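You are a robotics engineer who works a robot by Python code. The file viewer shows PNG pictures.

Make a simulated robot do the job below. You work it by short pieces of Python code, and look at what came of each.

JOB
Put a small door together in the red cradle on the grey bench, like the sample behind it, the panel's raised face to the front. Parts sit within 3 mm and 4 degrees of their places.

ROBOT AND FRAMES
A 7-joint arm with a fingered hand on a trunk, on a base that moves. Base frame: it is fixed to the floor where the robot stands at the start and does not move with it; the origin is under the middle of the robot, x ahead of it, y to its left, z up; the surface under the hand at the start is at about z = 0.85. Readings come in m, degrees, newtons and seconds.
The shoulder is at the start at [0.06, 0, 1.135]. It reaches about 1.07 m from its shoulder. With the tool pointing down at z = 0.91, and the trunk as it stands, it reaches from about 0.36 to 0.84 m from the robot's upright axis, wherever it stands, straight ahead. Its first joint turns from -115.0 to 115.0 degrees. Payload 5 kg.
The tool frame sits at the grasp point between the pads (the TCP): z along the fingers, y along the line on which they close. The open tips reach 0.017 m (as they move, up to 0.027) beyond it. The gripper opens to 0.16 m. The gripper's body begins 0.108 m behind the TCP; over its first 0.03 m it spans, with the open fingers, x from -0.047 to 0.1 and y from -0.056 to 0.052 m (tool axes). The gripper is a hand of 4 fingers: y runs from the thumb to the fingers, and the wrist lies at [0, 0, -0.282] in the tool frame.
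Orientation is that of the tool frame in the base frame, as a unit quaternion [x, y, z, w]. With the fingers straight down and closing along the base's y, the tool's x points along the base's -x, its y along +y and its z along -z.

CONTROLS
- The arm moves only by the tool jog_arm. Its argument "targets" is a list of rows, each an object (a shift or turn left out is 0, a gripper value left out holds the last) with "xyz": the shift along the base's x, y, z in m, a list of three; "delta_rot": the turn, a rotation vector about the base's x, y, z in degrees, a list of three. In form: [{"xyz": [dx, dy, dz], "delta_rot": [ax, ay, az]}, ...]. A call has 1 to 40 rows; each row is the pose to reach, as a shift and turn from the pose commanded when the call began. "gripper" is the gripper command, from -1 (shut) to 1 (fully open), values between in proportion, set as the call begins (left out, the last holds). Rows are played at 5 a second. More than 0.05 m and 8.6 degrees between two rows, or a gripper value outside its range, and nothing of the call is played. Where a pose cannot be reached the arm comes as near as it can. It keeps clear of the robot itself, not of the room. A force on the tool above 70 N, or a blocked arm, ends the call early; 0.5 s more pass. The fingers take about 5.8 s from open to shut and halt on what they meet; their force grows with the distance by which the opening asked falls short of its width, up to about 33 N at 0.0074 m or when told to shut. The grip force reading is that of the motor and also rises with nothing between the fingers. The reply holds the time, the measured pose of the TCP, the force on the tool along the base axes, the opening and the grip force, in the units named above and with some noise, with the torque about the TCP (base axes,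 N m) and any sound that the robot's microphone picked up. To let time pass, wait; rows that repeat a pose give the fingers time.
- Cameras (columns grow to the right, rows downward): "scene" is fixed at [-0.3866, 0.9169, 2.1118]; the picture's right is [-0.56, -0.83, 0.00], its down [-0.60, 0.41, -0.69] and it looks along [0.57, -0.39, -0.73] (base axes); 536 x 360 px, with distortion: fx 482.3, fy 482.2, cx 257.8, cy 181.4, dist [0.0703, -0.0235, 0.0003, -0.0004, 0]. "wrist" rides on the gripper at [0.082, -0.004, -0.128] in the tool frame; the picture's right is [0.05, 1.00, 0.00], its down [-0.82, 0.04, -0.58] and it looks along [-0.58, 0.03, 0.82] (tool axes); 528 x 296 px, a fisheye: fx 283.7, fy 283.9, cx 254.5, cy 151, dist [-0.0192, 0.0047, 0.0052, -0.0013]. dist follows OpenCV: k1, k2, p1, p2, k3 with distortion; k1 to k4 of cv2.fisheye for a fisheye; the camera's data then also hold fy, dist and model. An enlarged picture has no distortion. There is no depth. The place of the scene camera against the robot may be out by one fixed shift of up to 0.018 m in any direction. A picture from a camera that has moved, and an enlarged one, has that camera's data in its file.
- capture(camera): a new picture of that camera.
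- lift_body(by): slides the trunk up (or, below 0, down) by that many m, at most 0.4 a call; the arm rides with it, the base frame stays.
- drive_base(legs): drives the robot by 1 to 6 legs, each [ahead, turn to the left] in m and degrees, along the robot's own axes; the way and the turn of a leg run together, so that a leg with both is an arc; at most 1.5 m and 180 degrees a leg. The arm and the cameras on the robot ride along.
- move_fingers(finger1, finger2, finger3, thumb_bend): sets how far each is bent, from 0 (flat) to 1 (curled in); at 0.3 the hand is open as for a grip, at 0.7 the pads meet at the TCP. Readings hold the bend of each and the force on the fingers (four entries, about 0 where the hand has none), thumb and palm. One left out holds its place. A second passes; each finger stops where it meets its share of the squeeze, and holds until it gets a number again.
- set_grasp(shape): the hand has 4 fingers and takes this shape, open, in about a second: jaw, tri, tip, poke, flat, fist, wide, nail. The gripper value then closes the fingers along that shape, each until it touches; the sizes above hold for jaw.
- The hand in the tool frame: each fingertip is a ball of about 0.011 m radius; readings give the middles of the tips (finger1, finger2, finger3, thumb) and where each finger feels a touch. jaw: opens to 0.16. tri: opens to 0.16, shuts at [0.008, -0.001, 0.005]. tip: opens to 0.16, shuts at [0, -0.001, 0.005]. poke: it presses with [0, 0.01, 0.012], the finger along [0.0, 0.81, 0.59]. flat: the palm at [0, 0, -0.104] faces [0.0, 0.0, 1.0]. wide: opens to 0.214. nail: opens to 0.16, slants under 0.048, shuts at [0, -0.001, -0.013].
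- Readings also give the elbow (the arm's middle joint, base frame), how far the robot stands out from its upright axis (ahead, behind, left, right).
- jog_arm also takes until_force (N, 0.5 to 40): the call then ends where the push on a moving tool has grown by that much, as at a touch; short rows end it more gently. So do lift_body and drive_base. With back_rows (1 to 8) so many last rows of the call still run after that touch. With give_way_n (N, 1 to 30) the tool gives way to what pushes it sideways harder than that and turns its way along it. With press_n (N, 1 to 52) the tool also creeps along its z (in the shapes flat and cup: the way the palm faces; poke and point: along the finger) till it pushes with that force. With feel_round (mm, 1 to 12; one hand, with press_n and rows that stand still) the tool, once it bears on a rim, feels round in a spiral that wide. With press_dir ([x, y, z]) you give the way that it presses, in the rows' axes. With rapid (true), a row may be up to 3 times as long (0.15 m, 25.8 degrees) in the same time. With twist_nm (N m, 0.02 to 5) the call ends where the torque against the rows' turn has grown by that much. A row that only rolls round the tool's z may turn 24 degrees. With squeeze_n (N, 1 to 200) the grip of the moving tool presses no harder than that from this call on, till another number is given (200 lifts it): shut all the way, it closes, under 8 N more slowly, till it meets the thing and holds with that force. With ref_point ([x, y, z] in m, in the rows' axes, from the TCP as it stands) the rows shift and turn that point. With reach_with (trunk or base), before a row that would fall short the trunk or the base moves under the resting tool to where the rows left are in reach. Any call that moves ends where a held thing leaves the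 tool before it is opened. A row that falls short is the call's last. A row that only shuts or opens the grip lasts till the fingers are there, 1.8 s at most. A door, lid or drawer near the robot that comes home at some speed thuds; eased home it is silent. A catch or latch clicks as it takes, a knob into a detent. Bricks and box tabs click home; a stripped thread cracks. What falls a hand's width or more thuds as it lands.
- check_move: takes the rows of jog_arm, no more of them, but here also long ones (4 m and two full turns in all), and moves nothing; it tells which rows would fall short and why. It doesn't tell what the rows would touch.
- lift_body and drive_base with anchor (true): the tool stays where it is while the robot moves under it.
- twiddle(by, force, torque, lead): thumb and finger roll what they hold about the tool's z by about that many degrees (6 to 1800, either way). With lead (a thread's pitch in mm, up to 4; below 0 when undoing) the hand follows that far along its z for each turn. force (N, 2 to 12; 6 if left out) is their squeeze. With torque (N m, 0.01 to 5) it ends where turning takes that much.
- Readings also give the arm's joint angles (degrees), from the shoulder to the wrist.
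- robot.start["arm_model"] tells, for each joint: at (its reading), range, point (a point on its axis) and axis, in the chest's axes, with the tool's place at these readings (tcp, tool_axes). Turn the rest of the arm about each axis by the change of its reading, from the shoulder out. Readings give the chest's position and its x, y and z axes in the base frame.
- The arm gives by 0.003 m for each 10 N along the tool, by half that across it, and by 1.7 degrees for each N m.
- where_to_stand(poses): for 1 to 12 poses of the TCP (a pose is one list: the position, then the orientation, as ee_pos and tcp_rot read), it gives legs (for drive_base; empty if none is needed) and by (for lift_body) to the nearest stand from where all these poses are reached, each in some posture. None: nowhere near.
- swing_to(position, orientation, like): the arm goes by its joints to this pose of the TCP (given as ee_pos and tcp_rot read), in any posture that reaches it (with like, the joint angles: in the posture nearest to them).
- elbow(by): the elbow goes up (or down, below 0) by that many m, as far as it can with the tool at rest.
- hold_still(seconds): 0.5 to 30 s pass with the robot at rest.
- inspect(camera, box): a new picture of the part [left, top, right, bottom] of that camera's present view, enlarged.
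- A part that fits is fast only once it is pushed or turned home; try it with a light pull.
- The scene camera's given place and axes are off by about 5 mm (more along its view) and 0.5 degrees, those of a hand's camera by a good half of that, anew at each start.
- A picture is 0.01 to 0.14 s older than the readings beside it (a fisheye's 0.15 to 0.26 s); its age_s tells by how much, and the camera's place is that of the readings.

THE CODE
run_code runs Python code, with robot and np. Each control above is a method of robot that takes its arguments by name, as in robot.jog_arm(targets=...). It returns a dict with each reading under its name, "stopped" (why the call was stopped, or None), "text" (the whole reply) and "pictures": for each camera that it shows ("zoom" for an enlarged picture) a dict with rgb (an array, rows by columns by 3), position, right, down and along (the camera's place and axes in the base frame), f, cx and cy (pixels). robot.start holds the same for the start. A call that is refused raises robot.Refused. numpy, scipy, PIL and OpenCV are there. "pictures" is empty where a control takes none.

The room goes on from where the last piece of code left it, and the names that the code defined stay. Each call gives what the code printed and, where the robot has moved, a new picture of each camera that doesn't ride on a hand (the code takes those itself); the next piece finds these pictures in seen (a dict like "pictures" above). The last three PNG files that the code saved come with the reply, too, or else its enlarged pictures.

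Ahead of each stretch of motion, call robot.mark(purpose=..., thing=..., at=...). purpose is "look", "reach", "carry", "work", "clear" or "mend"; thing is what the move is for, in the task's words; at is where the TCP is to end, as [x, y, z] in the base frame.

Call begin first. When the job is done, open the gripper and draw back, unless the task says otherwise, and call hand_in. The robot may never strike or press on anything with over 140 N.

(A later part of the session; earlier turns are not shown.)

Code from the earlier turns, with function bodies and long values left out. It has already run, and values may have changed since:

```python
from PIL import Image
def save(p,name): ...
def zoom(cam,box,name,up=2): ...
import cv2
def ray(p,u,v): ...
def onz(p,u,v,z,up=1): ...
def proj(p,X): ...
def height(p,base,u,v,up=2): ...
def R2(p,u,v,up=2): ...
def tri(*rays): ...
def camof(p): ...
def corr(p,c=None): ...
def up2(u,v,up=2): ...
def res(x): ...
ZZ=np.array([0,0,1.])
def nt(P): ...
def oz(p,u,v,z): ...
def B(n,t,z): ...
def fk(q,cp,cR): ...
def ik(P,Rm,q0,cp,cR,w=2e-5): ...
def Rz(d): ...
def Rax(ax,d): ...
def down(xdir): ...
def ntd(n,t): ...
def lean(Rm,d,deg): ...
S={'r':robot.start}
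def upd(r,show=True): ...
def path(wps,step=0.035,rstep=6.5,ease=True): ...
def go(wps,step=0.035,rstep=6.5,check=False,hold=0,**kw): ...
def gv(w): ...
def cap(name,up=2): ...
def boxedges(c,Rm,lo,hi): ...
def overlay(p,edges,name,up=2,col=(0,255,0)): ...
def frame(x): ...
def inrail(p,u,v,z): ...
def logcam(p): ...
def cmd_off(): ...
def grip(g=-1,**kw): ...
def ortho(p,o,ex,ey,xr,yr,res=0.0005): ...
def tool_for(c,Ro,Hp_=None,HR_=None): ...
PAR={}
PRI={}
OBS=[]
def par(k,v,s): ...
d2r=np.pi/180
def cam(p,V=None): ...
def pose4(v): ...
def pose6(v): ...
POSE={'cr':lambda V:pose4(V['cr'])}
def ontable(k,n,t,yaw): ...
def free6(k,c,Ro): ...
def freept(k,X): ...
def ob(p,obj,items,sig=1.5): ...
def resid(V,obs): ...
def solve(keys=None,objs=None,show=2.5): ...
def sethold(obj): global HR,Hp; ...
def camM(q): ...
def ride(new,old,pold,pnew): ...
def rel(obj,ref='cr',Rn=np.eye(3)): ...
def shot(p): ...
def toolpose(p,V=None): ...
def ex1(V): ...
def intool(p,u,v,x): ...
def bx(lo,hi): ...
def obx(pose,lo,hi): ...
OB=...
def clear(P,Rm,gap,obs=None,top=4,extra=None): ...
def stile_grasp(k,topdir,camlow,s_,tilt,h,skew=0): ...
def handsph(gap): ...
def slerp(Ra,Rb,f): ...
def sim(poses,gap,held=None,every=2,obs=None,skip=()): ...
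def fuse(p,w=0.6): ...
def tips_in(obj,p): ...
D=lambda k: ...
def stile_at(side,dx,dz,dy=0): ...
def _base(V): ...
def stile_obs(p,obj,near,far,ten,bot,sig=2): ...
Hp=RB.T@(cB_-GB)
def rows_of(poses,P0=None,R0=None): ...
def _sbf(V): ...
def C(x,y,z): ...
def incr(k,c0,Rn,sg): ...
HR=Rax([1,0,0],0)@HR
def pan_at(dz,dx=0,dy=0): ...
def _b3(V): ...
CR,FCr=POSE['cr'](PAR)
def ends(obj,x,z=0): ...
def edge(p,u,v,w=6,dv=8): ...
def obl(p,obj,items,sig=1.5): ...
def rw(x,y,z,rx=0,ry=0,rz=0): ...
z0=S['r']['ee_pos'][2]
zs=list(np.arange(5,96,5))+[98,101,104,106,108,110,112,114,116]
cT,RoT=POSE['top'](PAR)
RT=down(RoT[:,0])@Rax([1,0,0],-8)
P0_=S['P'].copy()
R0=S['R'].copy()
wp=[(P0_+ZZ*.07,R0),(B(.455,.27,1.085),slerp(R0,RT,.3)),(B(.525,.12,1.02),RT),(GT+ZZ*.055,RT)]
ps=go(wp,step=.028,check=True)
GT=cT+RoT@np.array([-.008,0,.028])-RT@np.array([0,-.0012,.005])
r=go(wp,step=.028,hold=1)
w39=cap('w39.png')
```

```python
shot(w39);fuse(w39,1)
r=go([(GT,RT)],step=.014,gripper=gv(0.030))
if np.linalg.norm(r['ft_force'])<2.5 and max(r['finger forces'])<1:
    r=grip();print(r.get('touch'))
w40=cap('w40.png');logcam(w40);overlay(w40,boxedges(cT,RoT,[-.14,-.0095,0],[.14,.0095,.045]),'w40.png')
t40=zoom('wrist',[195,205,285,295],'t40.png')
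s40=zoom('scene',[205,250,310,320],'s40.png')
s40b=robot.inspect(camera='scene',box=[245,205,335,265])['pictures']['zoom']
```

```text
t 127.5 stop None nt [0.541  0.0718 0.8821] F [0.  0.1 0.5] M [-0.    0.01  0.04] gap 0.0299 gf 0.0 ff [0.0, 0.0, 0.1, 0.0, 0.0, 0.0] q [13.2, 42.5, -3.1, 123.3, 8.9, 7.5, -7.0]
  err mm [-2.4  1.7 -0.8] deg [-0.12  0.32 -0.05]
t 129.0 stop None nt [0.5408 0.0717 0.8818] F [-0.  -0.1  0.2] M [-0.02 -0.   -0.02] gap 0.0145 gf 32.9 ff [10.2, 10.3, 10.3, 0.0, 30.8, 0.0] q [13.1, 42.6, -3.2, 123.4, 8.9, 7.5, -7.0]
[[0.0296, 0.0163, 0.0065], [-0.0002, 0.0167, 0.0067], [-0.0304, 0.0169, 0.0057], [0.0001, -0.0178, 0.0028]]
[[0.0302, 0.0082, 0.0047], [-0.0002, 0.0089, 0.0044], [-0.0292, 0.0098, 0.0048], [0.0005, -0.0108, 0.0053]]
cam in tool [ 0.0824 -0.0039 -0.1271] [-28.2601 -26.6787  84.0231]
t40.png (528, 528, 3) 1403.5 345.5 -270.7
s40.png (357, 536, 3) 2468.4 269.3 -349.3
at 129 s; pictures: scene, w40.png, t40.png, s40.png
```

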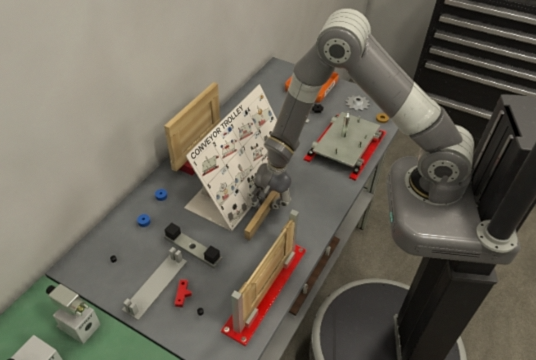

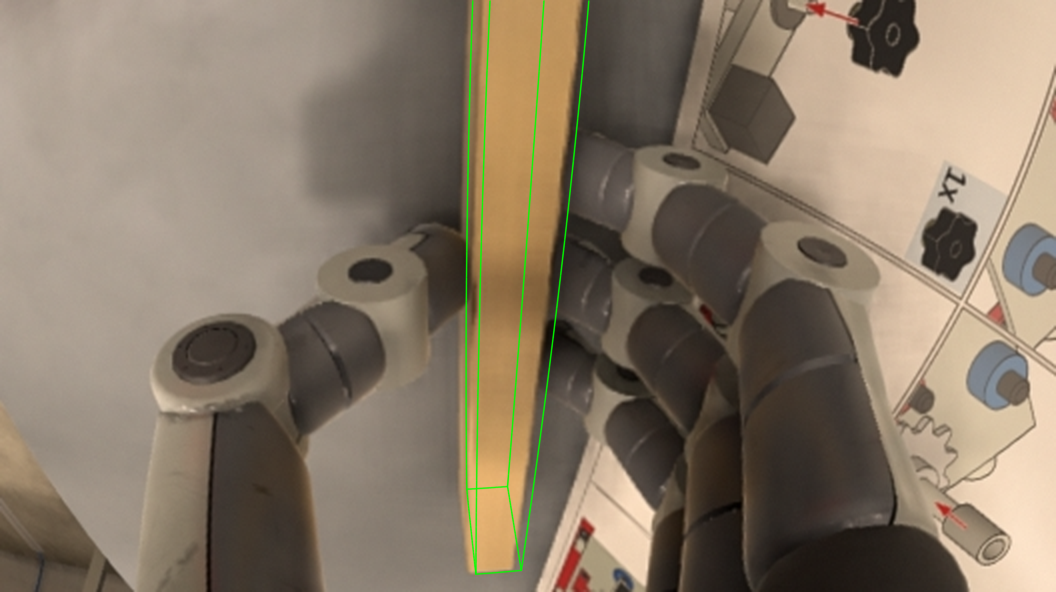

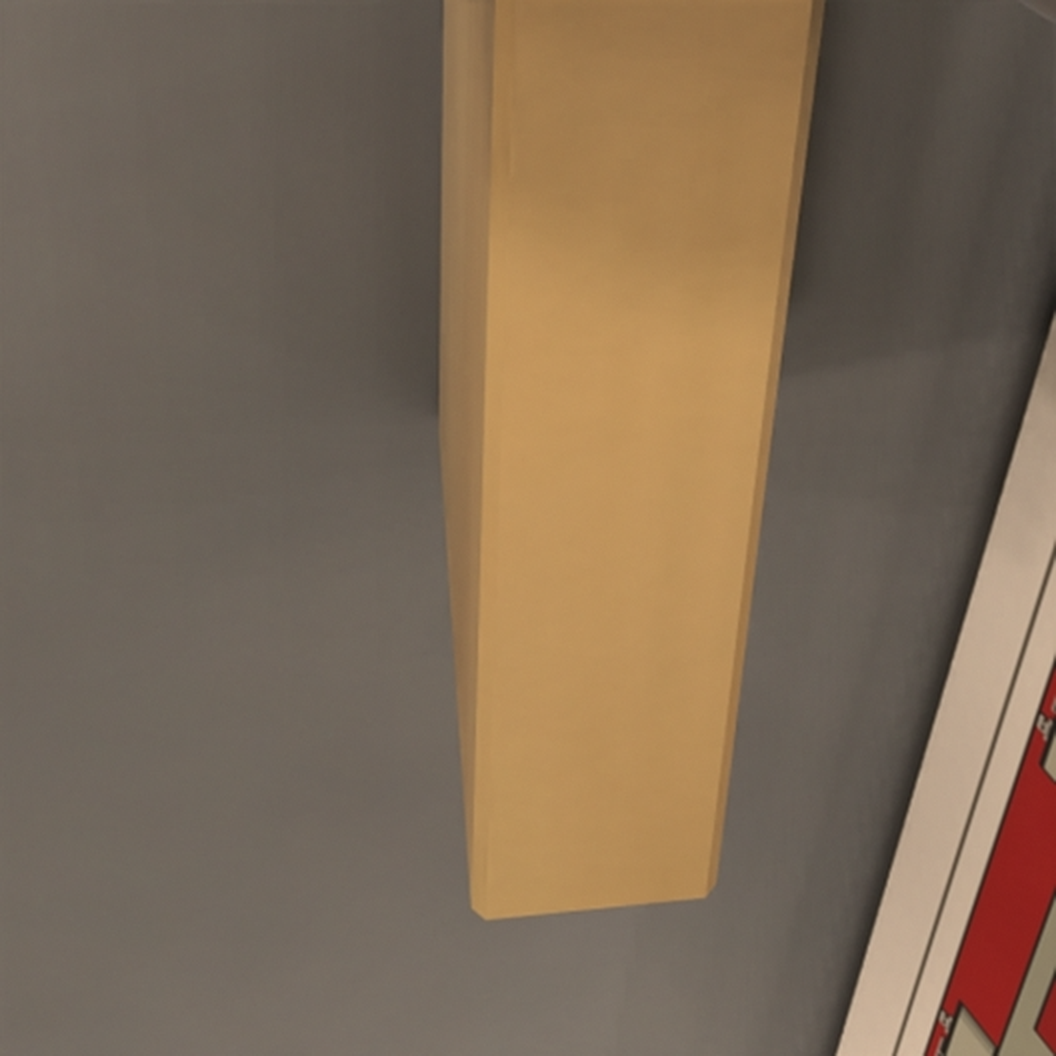

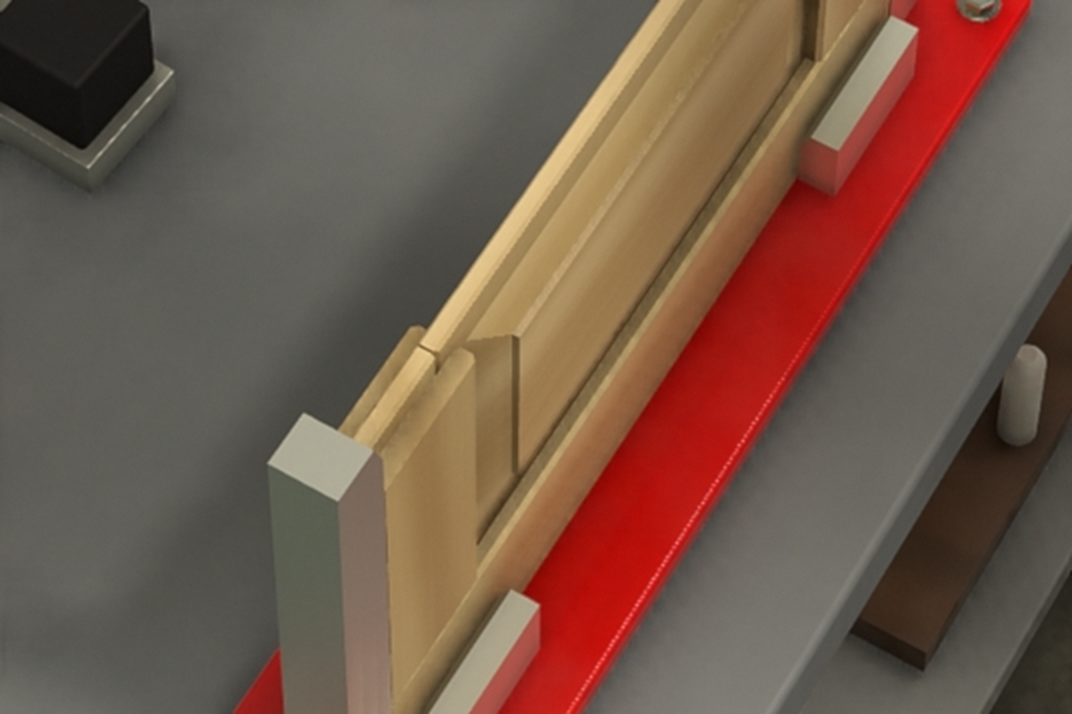

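```python
shot(w40);fuse(w40,.7);sethold('top');Hp=Hp+np.array([0,-.002,0])
def top_at(z,dx=0,dy=0): return tool_for(C(dx,dy,z),FCr)
robot.mark(purpose='carry',thing='top rail of the door',at=list(map(float,top_at(.155)[0])))
R0=S['R'].copy();P0_=S['P'].copy();Pe,Re=top_at(.192)
wp=[(P0_+ZZ*.05,R0),(B(.515,.16,1.06),slerp(R0,Re,.4)),(B(.44,.295,1.112),Re),(Pe+ZZ*.015,Re),(Pe,Re)]
ps=go(wp,step=.026,check=True)
heldT=np.array([[x,y,0] for x in np.linspace(-.14,.14,29) for y in (-.0095,.0095)])
cl_=[clear(P,Rm,.017,{k:OB[k] for k in ['postL','postR','stL','stR','card','panel']},1,(['held']*len(heldT),P+(Hp+heldT@HR.T)@Rm.T,np.zeros(len(heldT))))[0][:2] for P,Rm in ps];print(cl_);assert min(cl_)[0]>9
r=go(wp,step=.026,hold=2)
t41=zoom('wrist',[195,205,285,295],'t41.png')
t41b=zoom('wrist',[185,0,315,130],'t41b.png')
s41=zoom('scene',[195,255,285,315],'s41.png')
```

```text
20 every row is in reach
fingertips at the last pose, as now bent (base frame): [[0.219, 0.505, 1.08], [0.231, 0.478, 1.081], [0.244, 0.451, 1.081], [0.199, 0.463, 1.079]]
[(24.9, 'card'), (37.3, 'card'), (50.0, 'card'), (63.5, 'card'), (77.2, 'card'), (85.4, 'postR'), (75.0, 'postR'), (68.5, 'postR'), (66.8, 'postR'), (68.2, 'postR'), (70.9, 'postR'), (71.2, 'postR'), (71.2, 'postR'), (63.2, 'postR'), (54.4, 'postR'), (44.7, 'postR'), (36.4, 'postR'), (30.4, 'postR'), (17.4, 'postL'), (10.0, 'postL')]
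t 133.7 stop None nt [0.3964 0.3346 1.0851] F [ 0.8 -0.3 -1.8] M [-0.01 -0.03  0.  ] gap 0.0144 gf 33.4 ff [9.8, 10.3, 10.3, 0.1, 30.6, 0.0] q [-35.0, 15.4, -10.4, 124.4, -16.6, 41.2, 43.6]
  err mm [1.9 0.3 1.7] deg [-0.08 -0.14 -0.23]
t41.png (528, 528, 3) 1403.5 345.5 -270.7
t41b.png (528, 528, 3) 990.8 282.6 601.1
s41.png (357, 536, 3) 2880.9 373.8 -437.8
at 134 s; pictures: scene, t41.png, t41b.png, s41.png
```

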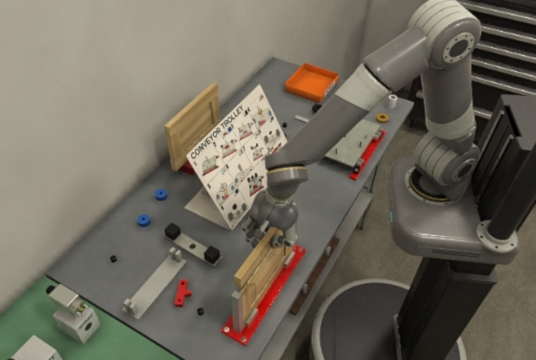

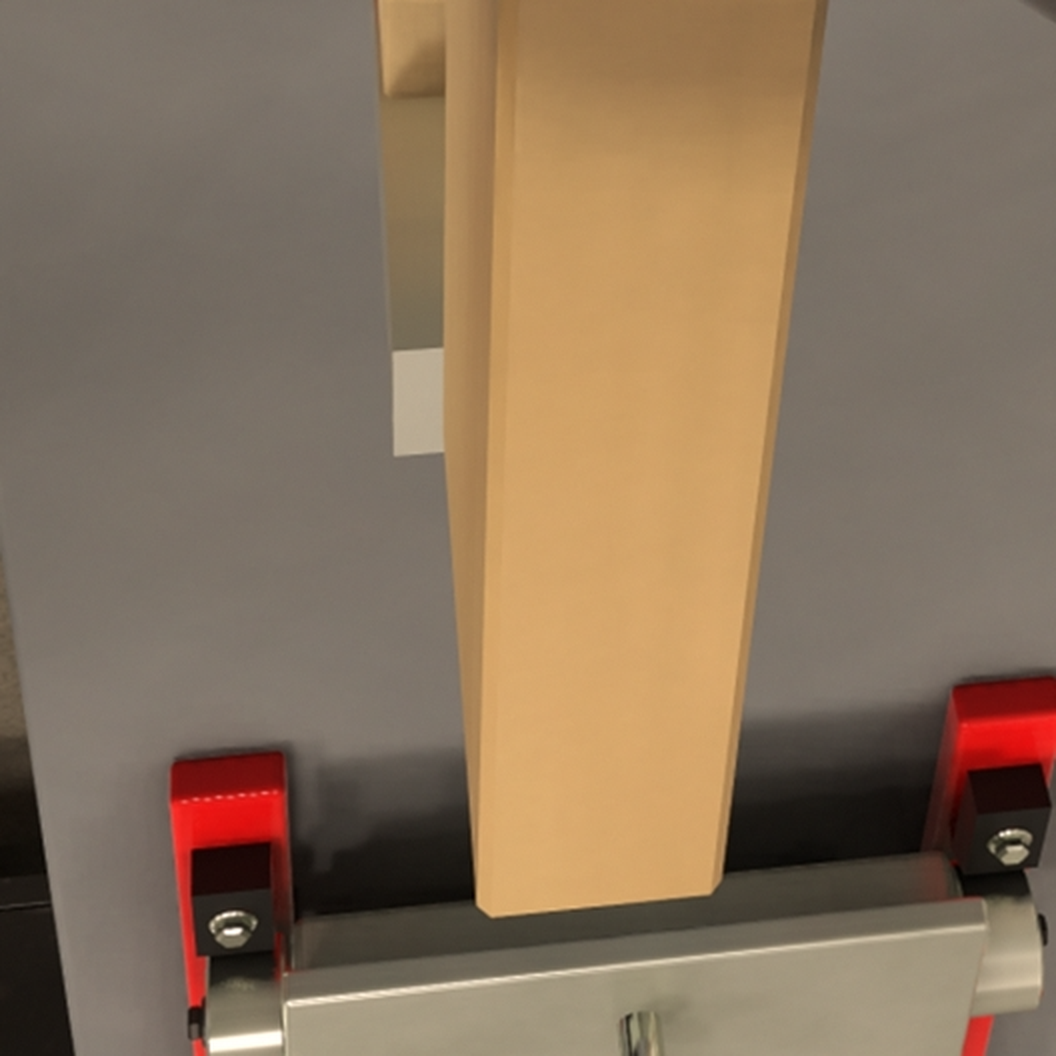

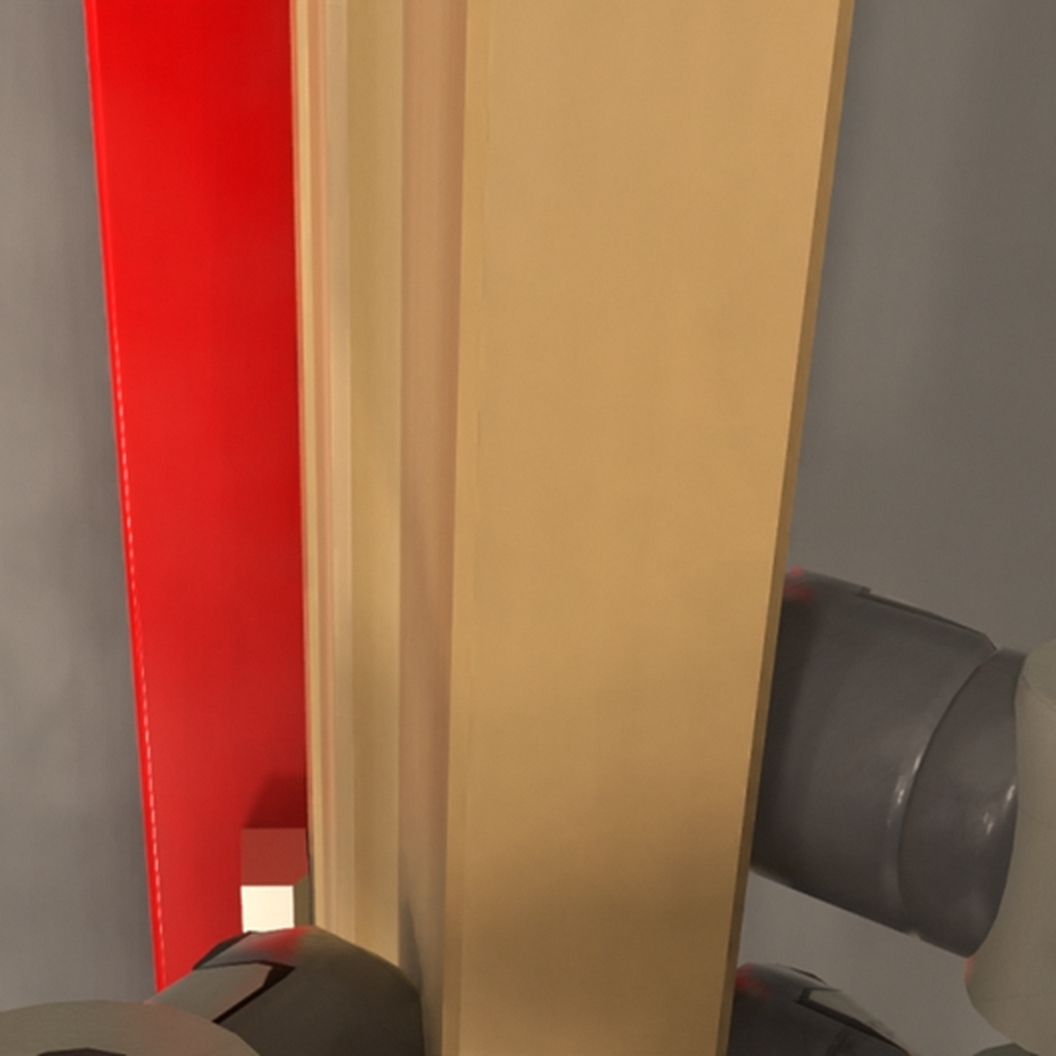

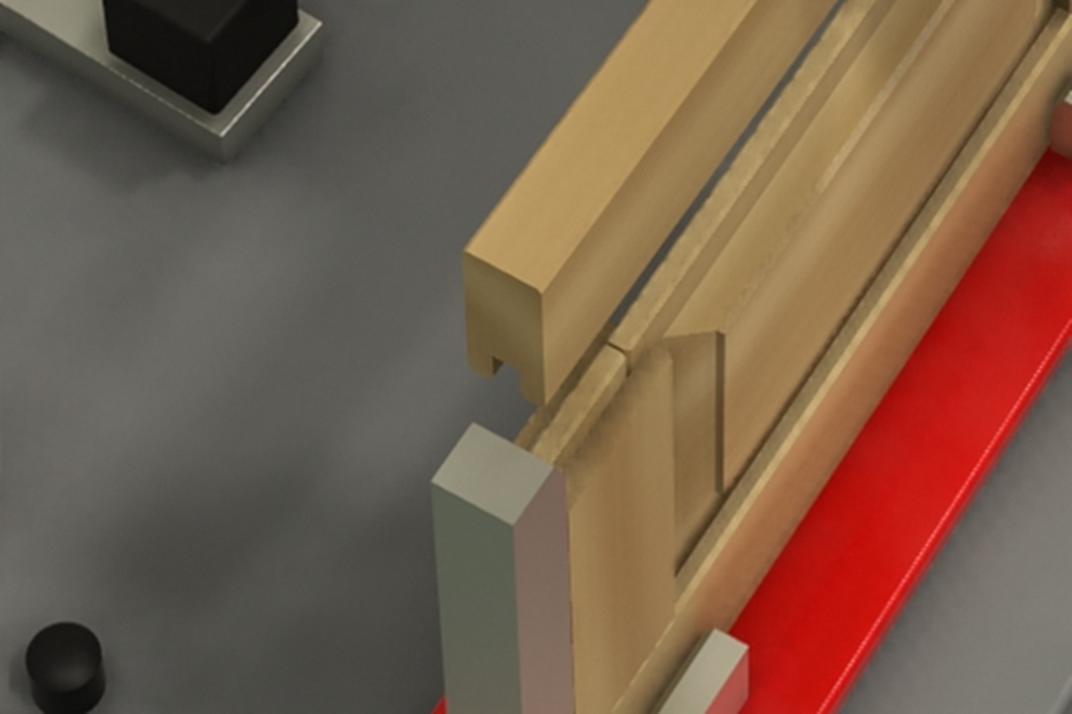

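```python
print([(o[1],o[4],o[5],o[6]) for o in OBS if o[1].startswith('plate')][-4:])
free6('hT',S['P']+S['R']@Hp,S['R']@HR); rel('hT')
ob(t41,'hT',[(492,918,'-L,W-.001,H'),(711,895,'-L,-W+.001,H'),(477,906,'-L,W,H-.001'),(723,880,'-L,-W,H-.001')],2.5)
obl(t41,'hT',[(446,4,'0,W,ch',0),(828,4,'0,-W,H-.001',0)])
ob(t41,'cr',[(393,351,'-Lp-cp,wp,hp'),(394,457,'-Lp-dp,wp,hp')])
ob(t41,'plate1',[(287,1006,'0,0,0')],2.5);ob(t41,'plate4',[(984,931,'0,0,0')],2.5)
ob(t41b,'cr',[(241,829,'-g0,go,0'),(241,886,'-g0,go,hg'),(293,885,'-g0,gi+cg,hg')])
obl(t41b,'base3',[(290,4,'0,W,0',0)])
obl(t41b,'hT',[(402,4,'0,W,ch',0),(398,950,'0,W,ch',0),(469,4,'0,W-.0005,H-.0005',0),(442,1050,'0,W-.0005,H-.0005',0),(855,4,'0,-W,H-.001',0),(728,1050,'0,-W,H-.001',0)])
ob(s41,'hT',[(463,251,'L,-W,H'),(541,292,'L,W,H'),(468,364,'L,-W,ch'),(545,405,'L,W,ch'),(836,4,'0,W,ch',0)],2.5)
sd=solve(['hT',shot(t41),shot(t41b)] if shot(t41)!=shot(t41b) else ['hT',shot(t41)],['hT','cr','base3','plate1','plate4'])
rel('hT');ends('hT',.14);print(sd['hT'],PAR[shot(t41)]);rel('L4');rel('R4');rel('base3')
```

```text
[('plate1', '0,0,0', None, 3), ('plate4', '0,0,0', None, 3), ('plate1', '0,0,0', None, 3), ('plate4', '0,0,0', None, 3)]
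hT in cr [  0.29  -1.98 193.64] [-0.14  0.08 -0.23]
[np.float64(-1.7), np.float64(-0.3)]
[np.float64(-0.9)]
[np.float64(0.4), np.float64(0.2), np.float64(-2.4), np.float64(-0.9), np.float64(-1.1), np.float64(-1.6)]
  big base3 0,gw,H-ch [382.5   4.5] [6.6]
cost 75.8 n 241
hT in cr [  2.55  -3.18 195.15] [-0.55 -0.66  0.1 ]
[142.54  -2.94 196.77]
[-137.44   -3.42  193.53]
[0.0003 0.0004 0.0004 0.0024 0.0019 0.0009] [-0.0003 -0.0002 -0.0001  0.0026  0.007  -0.0059]
L4 in cr [140.22   0.27  99.25] [  0.87 -90.     1.29]
R4 in cr [-140.84    0.19   99.37] [127.14  -0.03 127.12]
base3 in cr [0.   0.27 0.  ] [-0.03 -0.   -0.11]
at 134 s; pictures: none, as the robot has not moved
```

```python
for p_,n__ in [(t41,'t41.png'),(t41b,'t41b.png'),(s41,'s41.png')]:
    im=Image.fromarray(np.asarray(p_['rgb']).astype('uint8')); im.resize((im.width*2,im.height*2),Image.LANCZOS).save(n__)
```

```text
at 134 s; pictures: t41.png, t41b.png, s41.png
```

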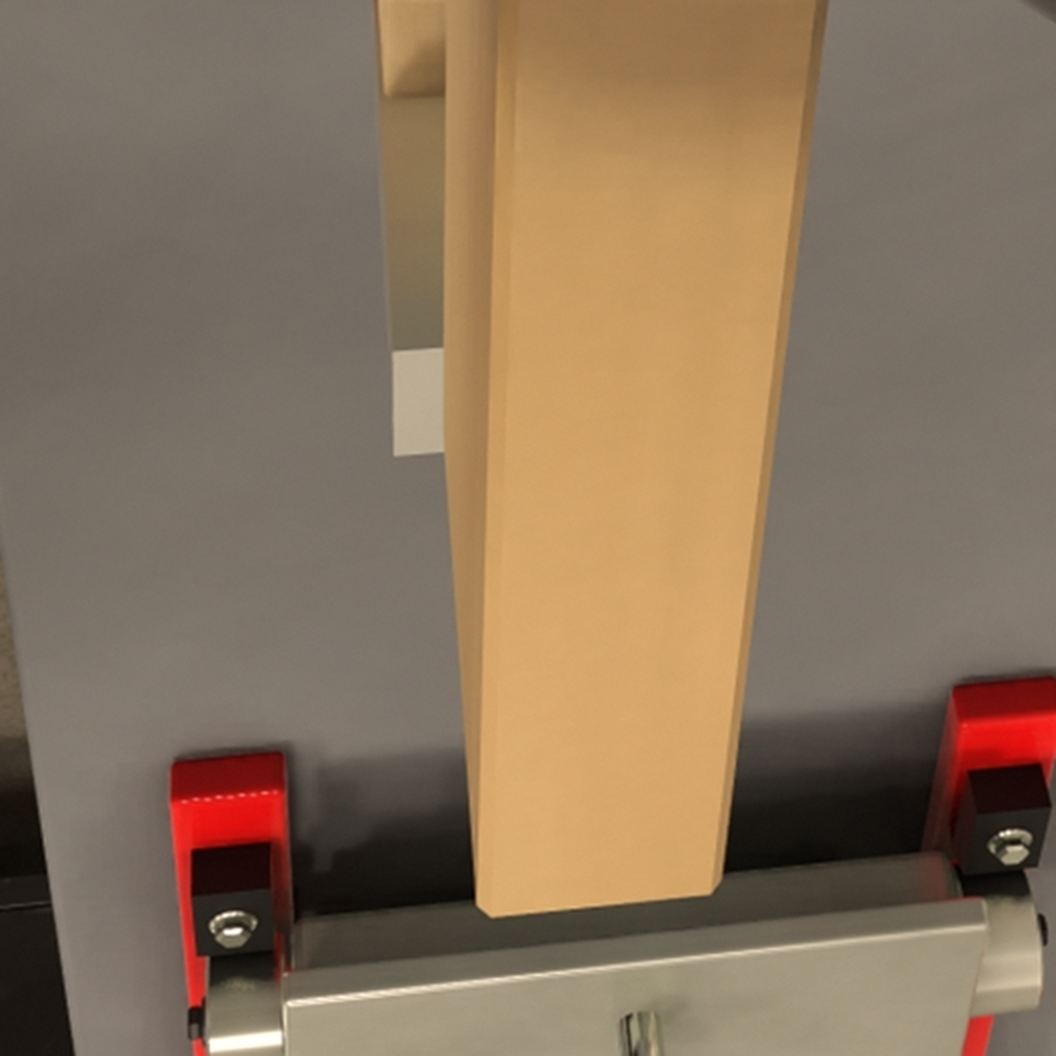

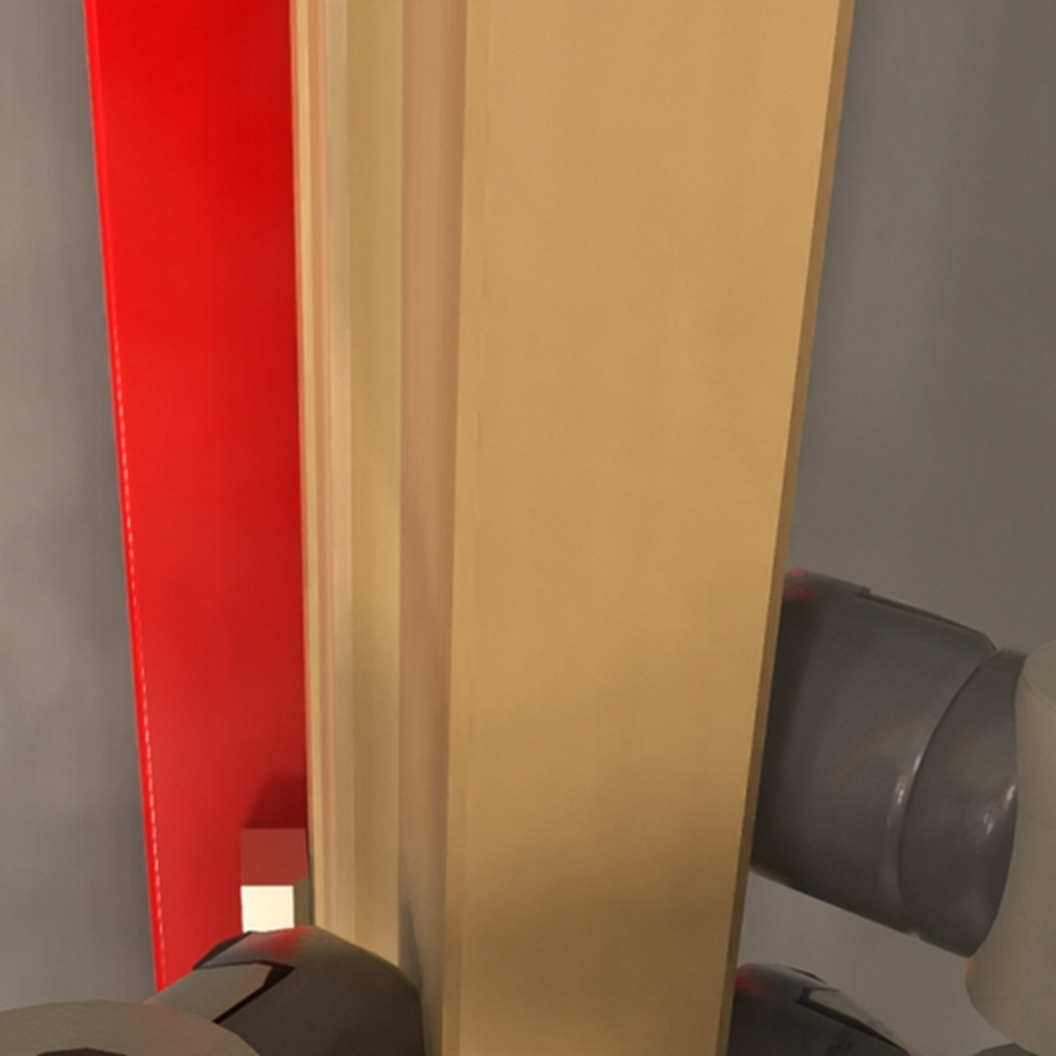

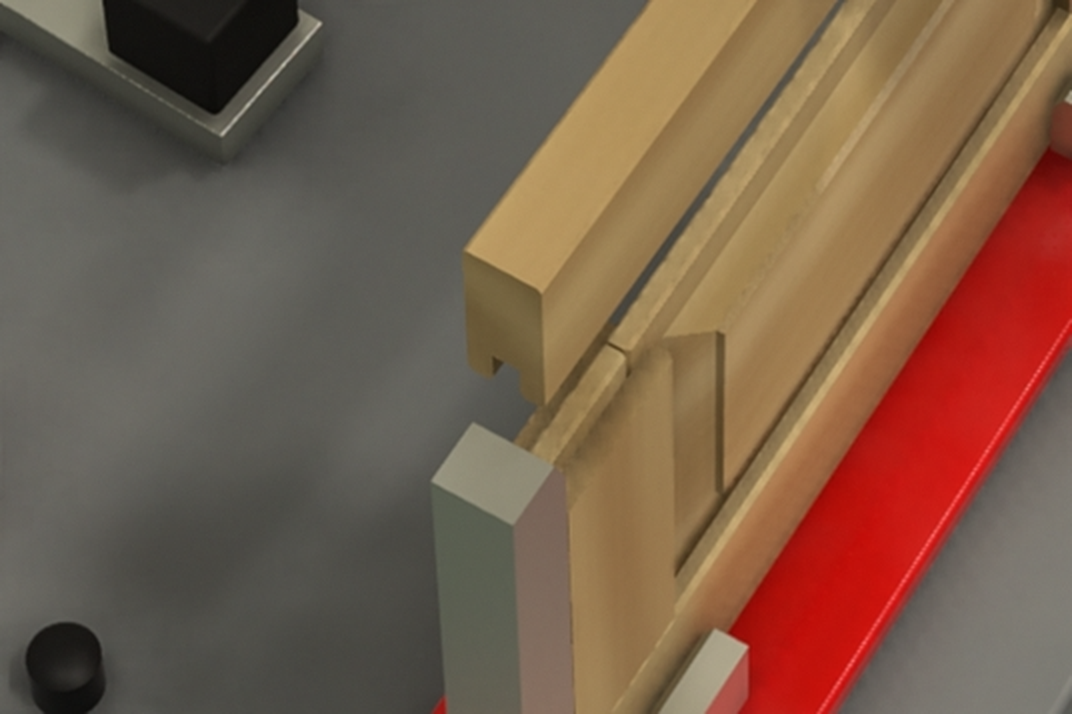

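```python
s41b=zoom('scene',[235,190,325,280],'s41b.png'); w41=cap('w41.png')
```

```text
s41b.png (357, 536, 3) 1920.6 179.6 -34.2
at 134 s; pictures: s41b.png, w41.png
```

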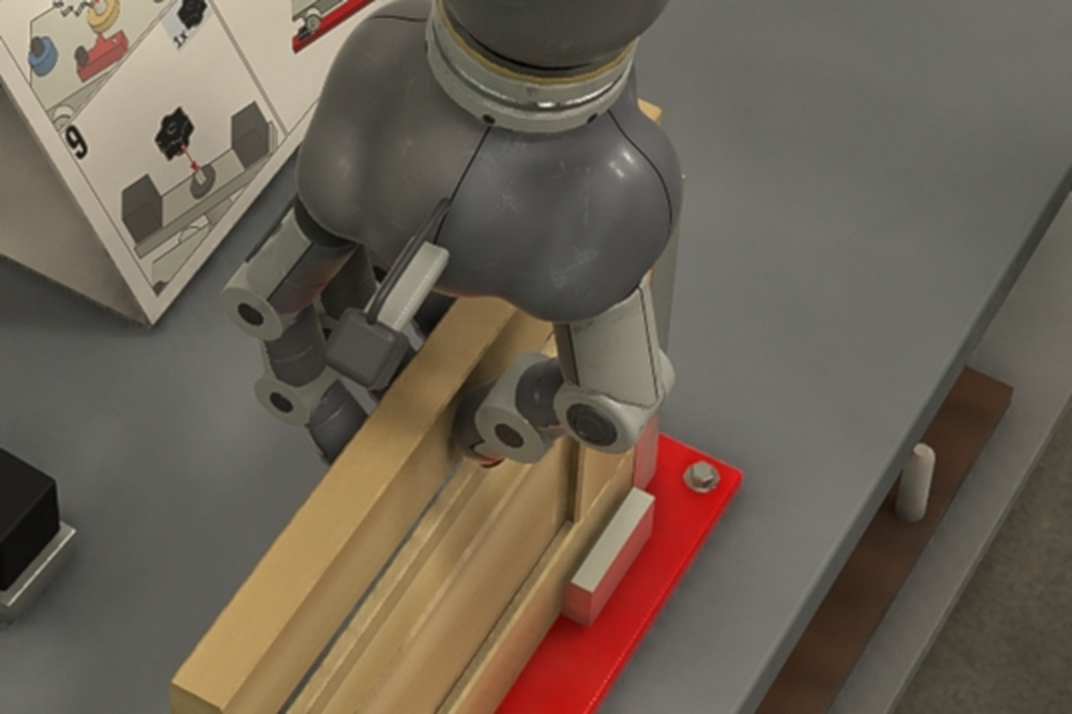

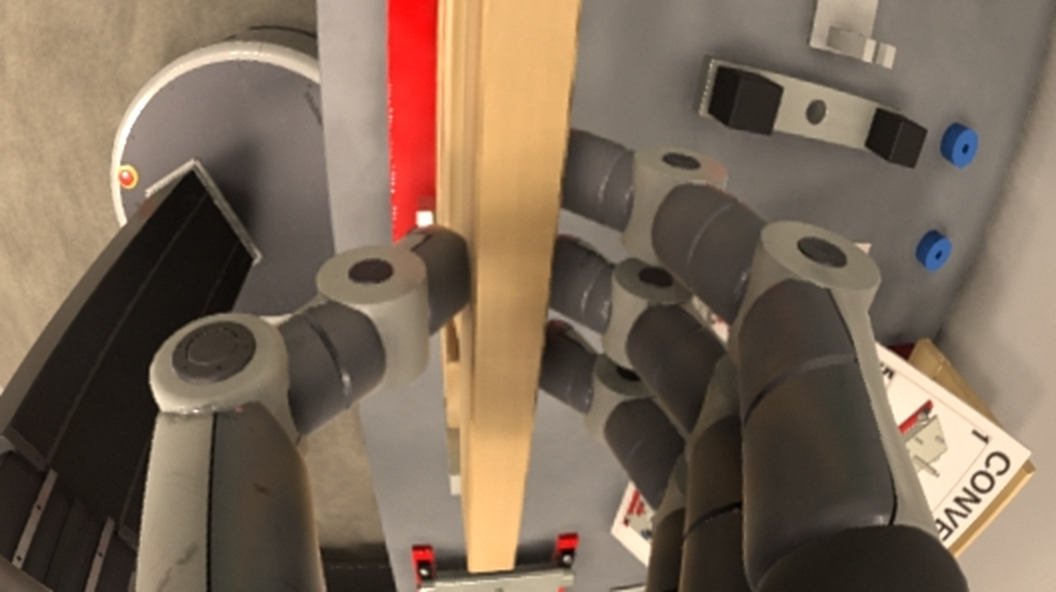

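```python
s41c=zoom('scene',[250,190,340,250],'s41c.png')
```

```text
s41c.png (357, 536, 3) 2873.0 46.7 -51.1
at 134 s; pictures: s41c.png
```

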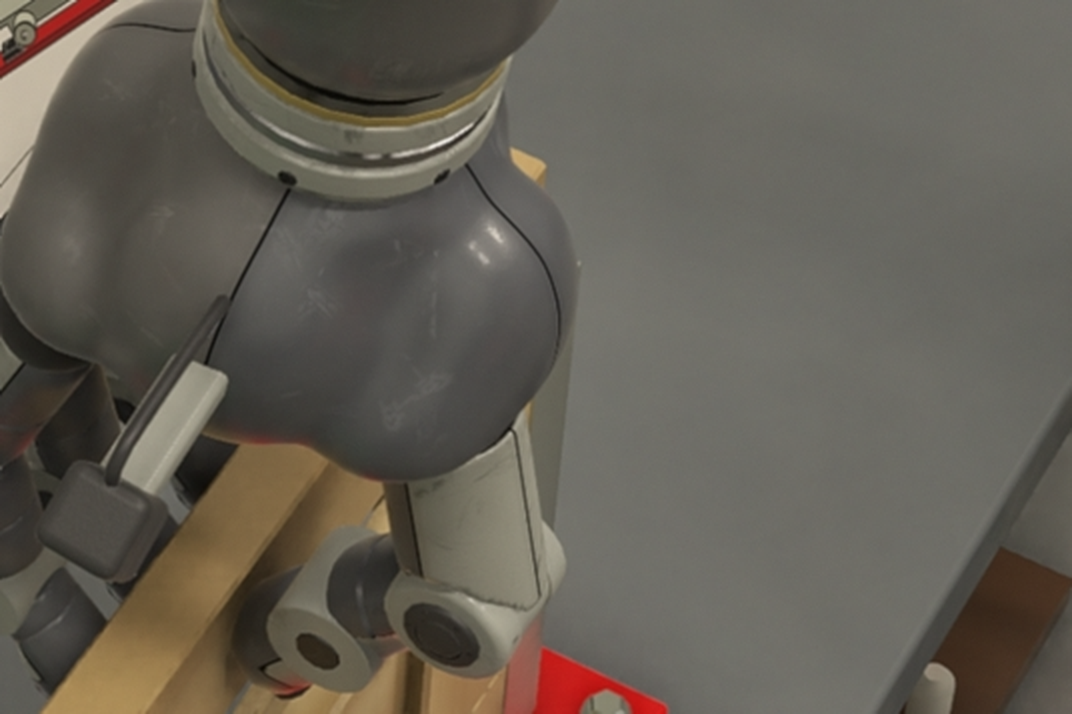

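```python
ob(s41c,'hT',[(545,165,'-L,W-.0005,H-.0005')],2)
ob(s41c,'cr',[(581,262,'-Lp-dp,wp,hp')],2)
ob(s41,'cr',[(515,525,'Lp+dp,wp,hp'),(432,482,'Lp+dp,-wp,hp'),(473,424,'Lp+cp,-wp,hp'),(555,466,'Lp+cp,wp,hp')],2)
K=['hT',shot(t41)]
sd=solve(K,['hT','cr','base3','plate1','plate4'])
rel('hT');ends('hT',.14)
oo=[o for o in OBS if any(o[0] is x for x in (t41,t41b,s41,s41c))]
for o,r_ in zip(oo,resid(PAR,oo)): print(camof(o[0]),o[1],o[4],(r_*o[6]).round(1))
```

```text
big base3 0,gw,H-ch [382.5   4.5] [6.6]
  big hT -L,W-.0005,H-.0005 [545. 165.] [-8.7 -0.5]
cost 82.8 n 247
hT in cr [  2.4   -3.16 195.05] [-0.57 -0.66  0.08]
[142.39  -2.94 196.65]
[-137.59   -3.37  193.44]
wrist hT -L,W-.001,H [-3.8 -0.8]
wrist hT -L,-W+.001,H [-0.3  0.4]
wrist hT -L,W,H-.001 [-2.8 -0.7]
wrist hT -L,-W,H-.001 [-1.1  1.2]
wrist hT 0,W,ch [2.1]
wrist hT 0,-W,H-.001 [0.1]
wrist cr -Lp-cp,wp,hp [0.1 0.7]
wrist cr -Lp-dp,wp,hp [ 0.1 -0.7]
wrist plate1 0,0,0 [-0.6  1.9]
wrist plate4 0,0,0 [ 3.8 -2.4]
wrist cr -g0,go,0 [-0.2 -0.3]
wrist cr -g0,go,hg [ 0.2 -0.1]
wrist cr -g0,gi+cg,hg [-0.2  0.3]
wrist base3 0,W,0 [-0.]
wrist hT 0,W,ch [-0.6]
wrist hT 0,W,ch [-1.8]
wrist hT 0,W-.0005,H-.0005 [0.3]
wrist hT 0,W-.0005,H-.0005 [2.4]
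wrist hT 0,-W,H-.001 [-0.7]
wrist hT 0,-W,H-.001 [0.4]
scene hT L,-W,H [ 1.  -1.7]
scene hT L,W,H [ 3.5 -0. ]
scene hT L,-W,ch [-0.5  0.9]
scene hT L,W,ch [0.8 2.1]
scene hT 0,W,ch [3.5]
scene hT -L,W-.0005,H-.0005 [-8.7 -0.5]
scene cr -Lp-dp,wp,hp [-0.   1.2]
scene cr Lp+dp,wp,hp [-1.4  0.5]
scene cr Lp+dp,-wp,hp [-0.6 -1.2]
scene cr Lp+cp,-wp,hp [ 0.4 -1.9]
scene cr Lp+cp,wp,hp [0.1 0. ]
at 134 s; pictures: none, as the robot has not moved
```

```python
OBS[:]=[o for o in OBS if not (o[1]=='hT' and camof(o[0])=='scene')]
ob(s41,'hT',[(463,251,'L,-W+.0003,H-.0007'),(541,292,'L,W-.0005,H-.0005'),(468,364,'L,-W,.001'),(545,405,'L,W,.001'),(836,4,'0,W,.001',0)],1.5)
ob(s41c,'hT',[(545,165,'-L,W-.0002,H-.0008')],1.5)
PRI['hT']=(np.zeros(6),np.array([.0015]*3+[.5*d2r]*3))
for i in range(2): sd=solve(K,['hT','cr','base3','plate1','plate4'])
rel('hT');ends('hT',.14)
oo=[o for o in OBS if any(o[0] is x for x in (t41,t41b,s41,s41c))]
for o,r_ in zip(oo,resid(PAR,oo)): print(camof(o[0]),o[1],o[4],(r_*o[6]).round(1))
```

```text
big base3 0,gw,H-ch [382.5   4.5] [6.6]
  big hT -L,W-.0002,H-.0008 [545. 165.] [-7.1  0.2]
cost 89.0 n 247
  big base3 0,gw,H-ch [382.5   4.5] [6.6]
  big hT -L,W-.0002,H-.0008 [545. 165.] [-7.1  0.2]
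cost 89.0 n 247
hT in cr [  1.94  -3.29 194.73] [-0.48 -0.61  0.03]
[141.93  -3.2  196.22]
[-138.05   -3.37  193.24]
wrist hT -L,W-.001,H [-3.7 -0.5]
wrist hT -L,-W+.001,H [-0.6  0.5]
wrist hT -L,W,H-.001 [-2.7 -0.3]
wrist hT -L,-W,H-.001 [-1.5  1.3]
wrist hT 0,W,ch [1.8]
wrist hT 0,-W,H-.001 [-0.3]
wrist cr -Lp-cp,wp,hp [-0.1  0.7]
wrist cr -Lp-dp,wp,hp [ 0.  -0.7]
wrist plate1 0,0,0 [0.9 1.9]
wrist plate4 0,0,0 [ 5.4 -2.4]
wrist cr -g0,go,0 [-0.1 -0.4]
wrist cr -g0,go,hg [ 0.3 -0.2]
wrist cr -g0,gi+cg,hg [-0.1  0.2]
wrist base3 0,W,0 [-0.5]
wrist hT 0,W,ch [-0.5]
wrist hT 0,W,ch [-1.9]
wrist hT 0,W-.0005,H-.0005 [1.3]
wrist hT 0,W-.0005,H-.0005 [3.]
wrist hT 0,-W,H-.001 [-1.]
wrist hT 0,-W,H-.001 [0.2]
scene cr -Lp-dp,wp,hp [-0.   1.2]
scene cr Lp+dp,wp,hp [-1.4  0.5]
scene cr Lp+dp,-wp,hp [-0.6 -1.2]
scene cr Lp+cp,-wp,hp [ 0.4 -1.9]
scene cr Lp+cp,wp,hp [0.1 0. ]
scene hT L,-W+.0003,H-.0007 [ 2.2 -0.2]
scene hT L,W-.0005,H-.0005 [ 1.1 -1. ]
scene hT L,-W,.001 [-0.3  0.9]
scene hT L,W,.001 [0.9 1.9]
scene hT 0,W,.001 [3.2]
scene hT -L,W-.0002,H-.0008 [-7.1  0.2]
at 134 s; pictures: none, as the robot has not moved
```

```python
t41c=zoom('wrist',[195,205,285,295],'t41c.png'); t41d=zoom('wrist',[185,0,315,130],'t41d.png'); s41d=zoom('scene',[195,255,285,315],'s41d.png')
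for a_,b_ in [(t41,t41c),(t41b,t41d),(s41,s41d)]:
    print(np.abs(cv2.GaussianBlur(a_['rgb'].astype(float),(0,0),1)-cv2.GaussianBlur(b_['rgb'].astype(float),(0,0),1)).max(),a_['position'],b_['position'],a_['along'],b_['along'])
print(FCr.T@(cam(t41)['position']-CR),FCr.T@(cam(s41)['position']-CR), PAR[shot(t41)])
for k in PAR:
    if k.startswith('shot'): print(k,(FCr.T@PAR[k][:3]*1000).round(1),np.degrees(PAR[k][3:]).round(2))
```

```text
t41c.png (528, 528, 3) 1403.5 345.5 -270.7
t41d.png (528, 528, 3) 990.8 282.6 601.1
s41d.png (357, 536, 3) 2880.9 373.8 -437.8
25.214546558910087 [0.1629 0.5368 1.2095] [0.1629 0.5368 1.2095] [ 0.3715 -0.4665 -0.8027] [ 0.3715 -0.4665 -0.8027]
3.878013144885898 [0.1629 0.5368 1.2095] [0.1629 0.5368 1.2095] [ 0.3715 -0.4665 -0.8027] [ 0.3715 -0.4665 -0.8027]
2.3244730576487314 [-0.3866  0.9169  2.1118] [-0.3866  0.9169  2.1118] [ 0.5701 -0.3857 -0.7254] [ 0.5701 -0.3857 -0.7254]
[0.076  0.0166 0.3472] [0.6571 0.3556 1.2376] [-0.0001 -0.0001  0.0001  0.0026  0.0064 -0.0055]
shot(0.1615, 0.5177, 1.2884) [ 0.8 -0.  -3.1] [0.13 0.07 0.13]
shot(0.4501, 0.0305, 1.3706) [0.9 0.6 0.4] [ 0.04  0.03 -0.01]
shot(0.8295, 0.1123, 1.0713) [-0.6  0.3 -0.1] [ 0.23 -0.    0.07]
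shot(0.159, 0.5207, 1.1974) [ 1.1 -1.   0.1] [-0.35  0.48  0.08]
shot(0.1603, 0.5203, 1.0385) [ 0.9 -1.4 -0.9] [-0.31 -0.06 -0.11]
shot(0.1593, 0.5207, 1.0113) [-0.3 -0.7 -0.3] [ 0.02 -0.03  0.03]
shot(0.1592, 0.5206, 1.011) [-0.8 -1.  -0.4] [-0.05 -0.18  0.13]
shot(0.5059, 0.3044, 0.9971) [ 0.1 -0.4 -0.5] [-0.04 -0.07  0.12]
shot(0.5017, 0.3034, 0.9551) [1.  0.3 1. ] [-0.07 -0.05  0.  ]
shot(0.4998, 0.3027, 0.9531) [-0. -0. -0.] [-0.  0.  0.]
shot(0.1979, 0.5059, 1.1345) [-1.  -0.2  0.4] [-0.01  0.1  -0.02]
shot(0.1829, 0.5109, 1.1351) [0.5 0.1 0.9] [-0.01  0.02  0.02]
shot(0.18, 0.5118, 1.1223) [-0.5 -0.6 -0.2] [ 0.18 -0.2  -0.12]
shot(0.2987, 0.4319, 1.0068) [-0.4  0.2 -1.2] [ 0.08 -0.03 -0.11]
shot(0.3178, 0.435, 0.957) [-0.8  0.6  0.9] [-0.02  0.11 -0.25]
shot(0.3193, 0.4343, 0.9562) [-0.  0.  0.] [0. 0. 0.]
shot(0.2918, 0.4267, 1.0153) [-0. -0.  0.] [-0.  0. -0.]
shot(0.3059, 0.4601, 1.1427) [-0.8 -0.4  0.3] [ 0.09 -0.09 -0.18]
shot(0.3156, 0.4486, 1.1264) [-0.1  0.4  0.2] [ 0.02 -0.07 -0.08]
shot(0.3173, 0.4439, 1.1151) [-0. -0. -0.] [0. 0. 0.]
shot(0.3174, 0.4442, 1.1151) [ 0.  0. -0.] [ 0.  0. -0.]
shot(0.1255, 0.6404, 1.1934) [-0.2  0.2  0.6] [ 0.   -0.11 -0.05]
shot(0.1133, 0.6371, 1.1275) [0.3 0.6 0.7] [-0.05 -0.07  0.1 ]
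shot(0.349, 0.7948, 1.1473) [-0.2  0.5 -0.1] [ 0.09 -0.06  0.05]
shot(0.3482, 0.7978, 1.0757) [0. 0. 0.] [ 0.  0. -0.]
shot(0.1572, 0.5366, 1.2629) [-1.   0.7  1. ] [-0.08  0.04  0.09]
shot(0.1524, 0.5373, 1.2382) [ 0.1  0.3 -0.2] [-0.23 -0.03  0.02]
shot(0.1542, 0.5352, 1.2344) [-1.1  0.6  1.3] [-0.04 -0.03  0.11]
shot(0.1571, 0.535, 1.2361) [-0.5  0.7  1.2] [-0.01 -0.02  0.21]
shot(0.4047, 0.3543, 1.058) [0. 0. 0.] [0. 0. 0.]
shot(0.4012, 0.3579, 1.0071) [0. 0. 0.] [0. 0. 0.]
shot(0.1629, 0.5368, 1.2095) [-0.   0.2  0.1] [ 0.15  0.37 -0.31]
at 134 s; pictures: t41c.png, t41d.png, s41d.png
```

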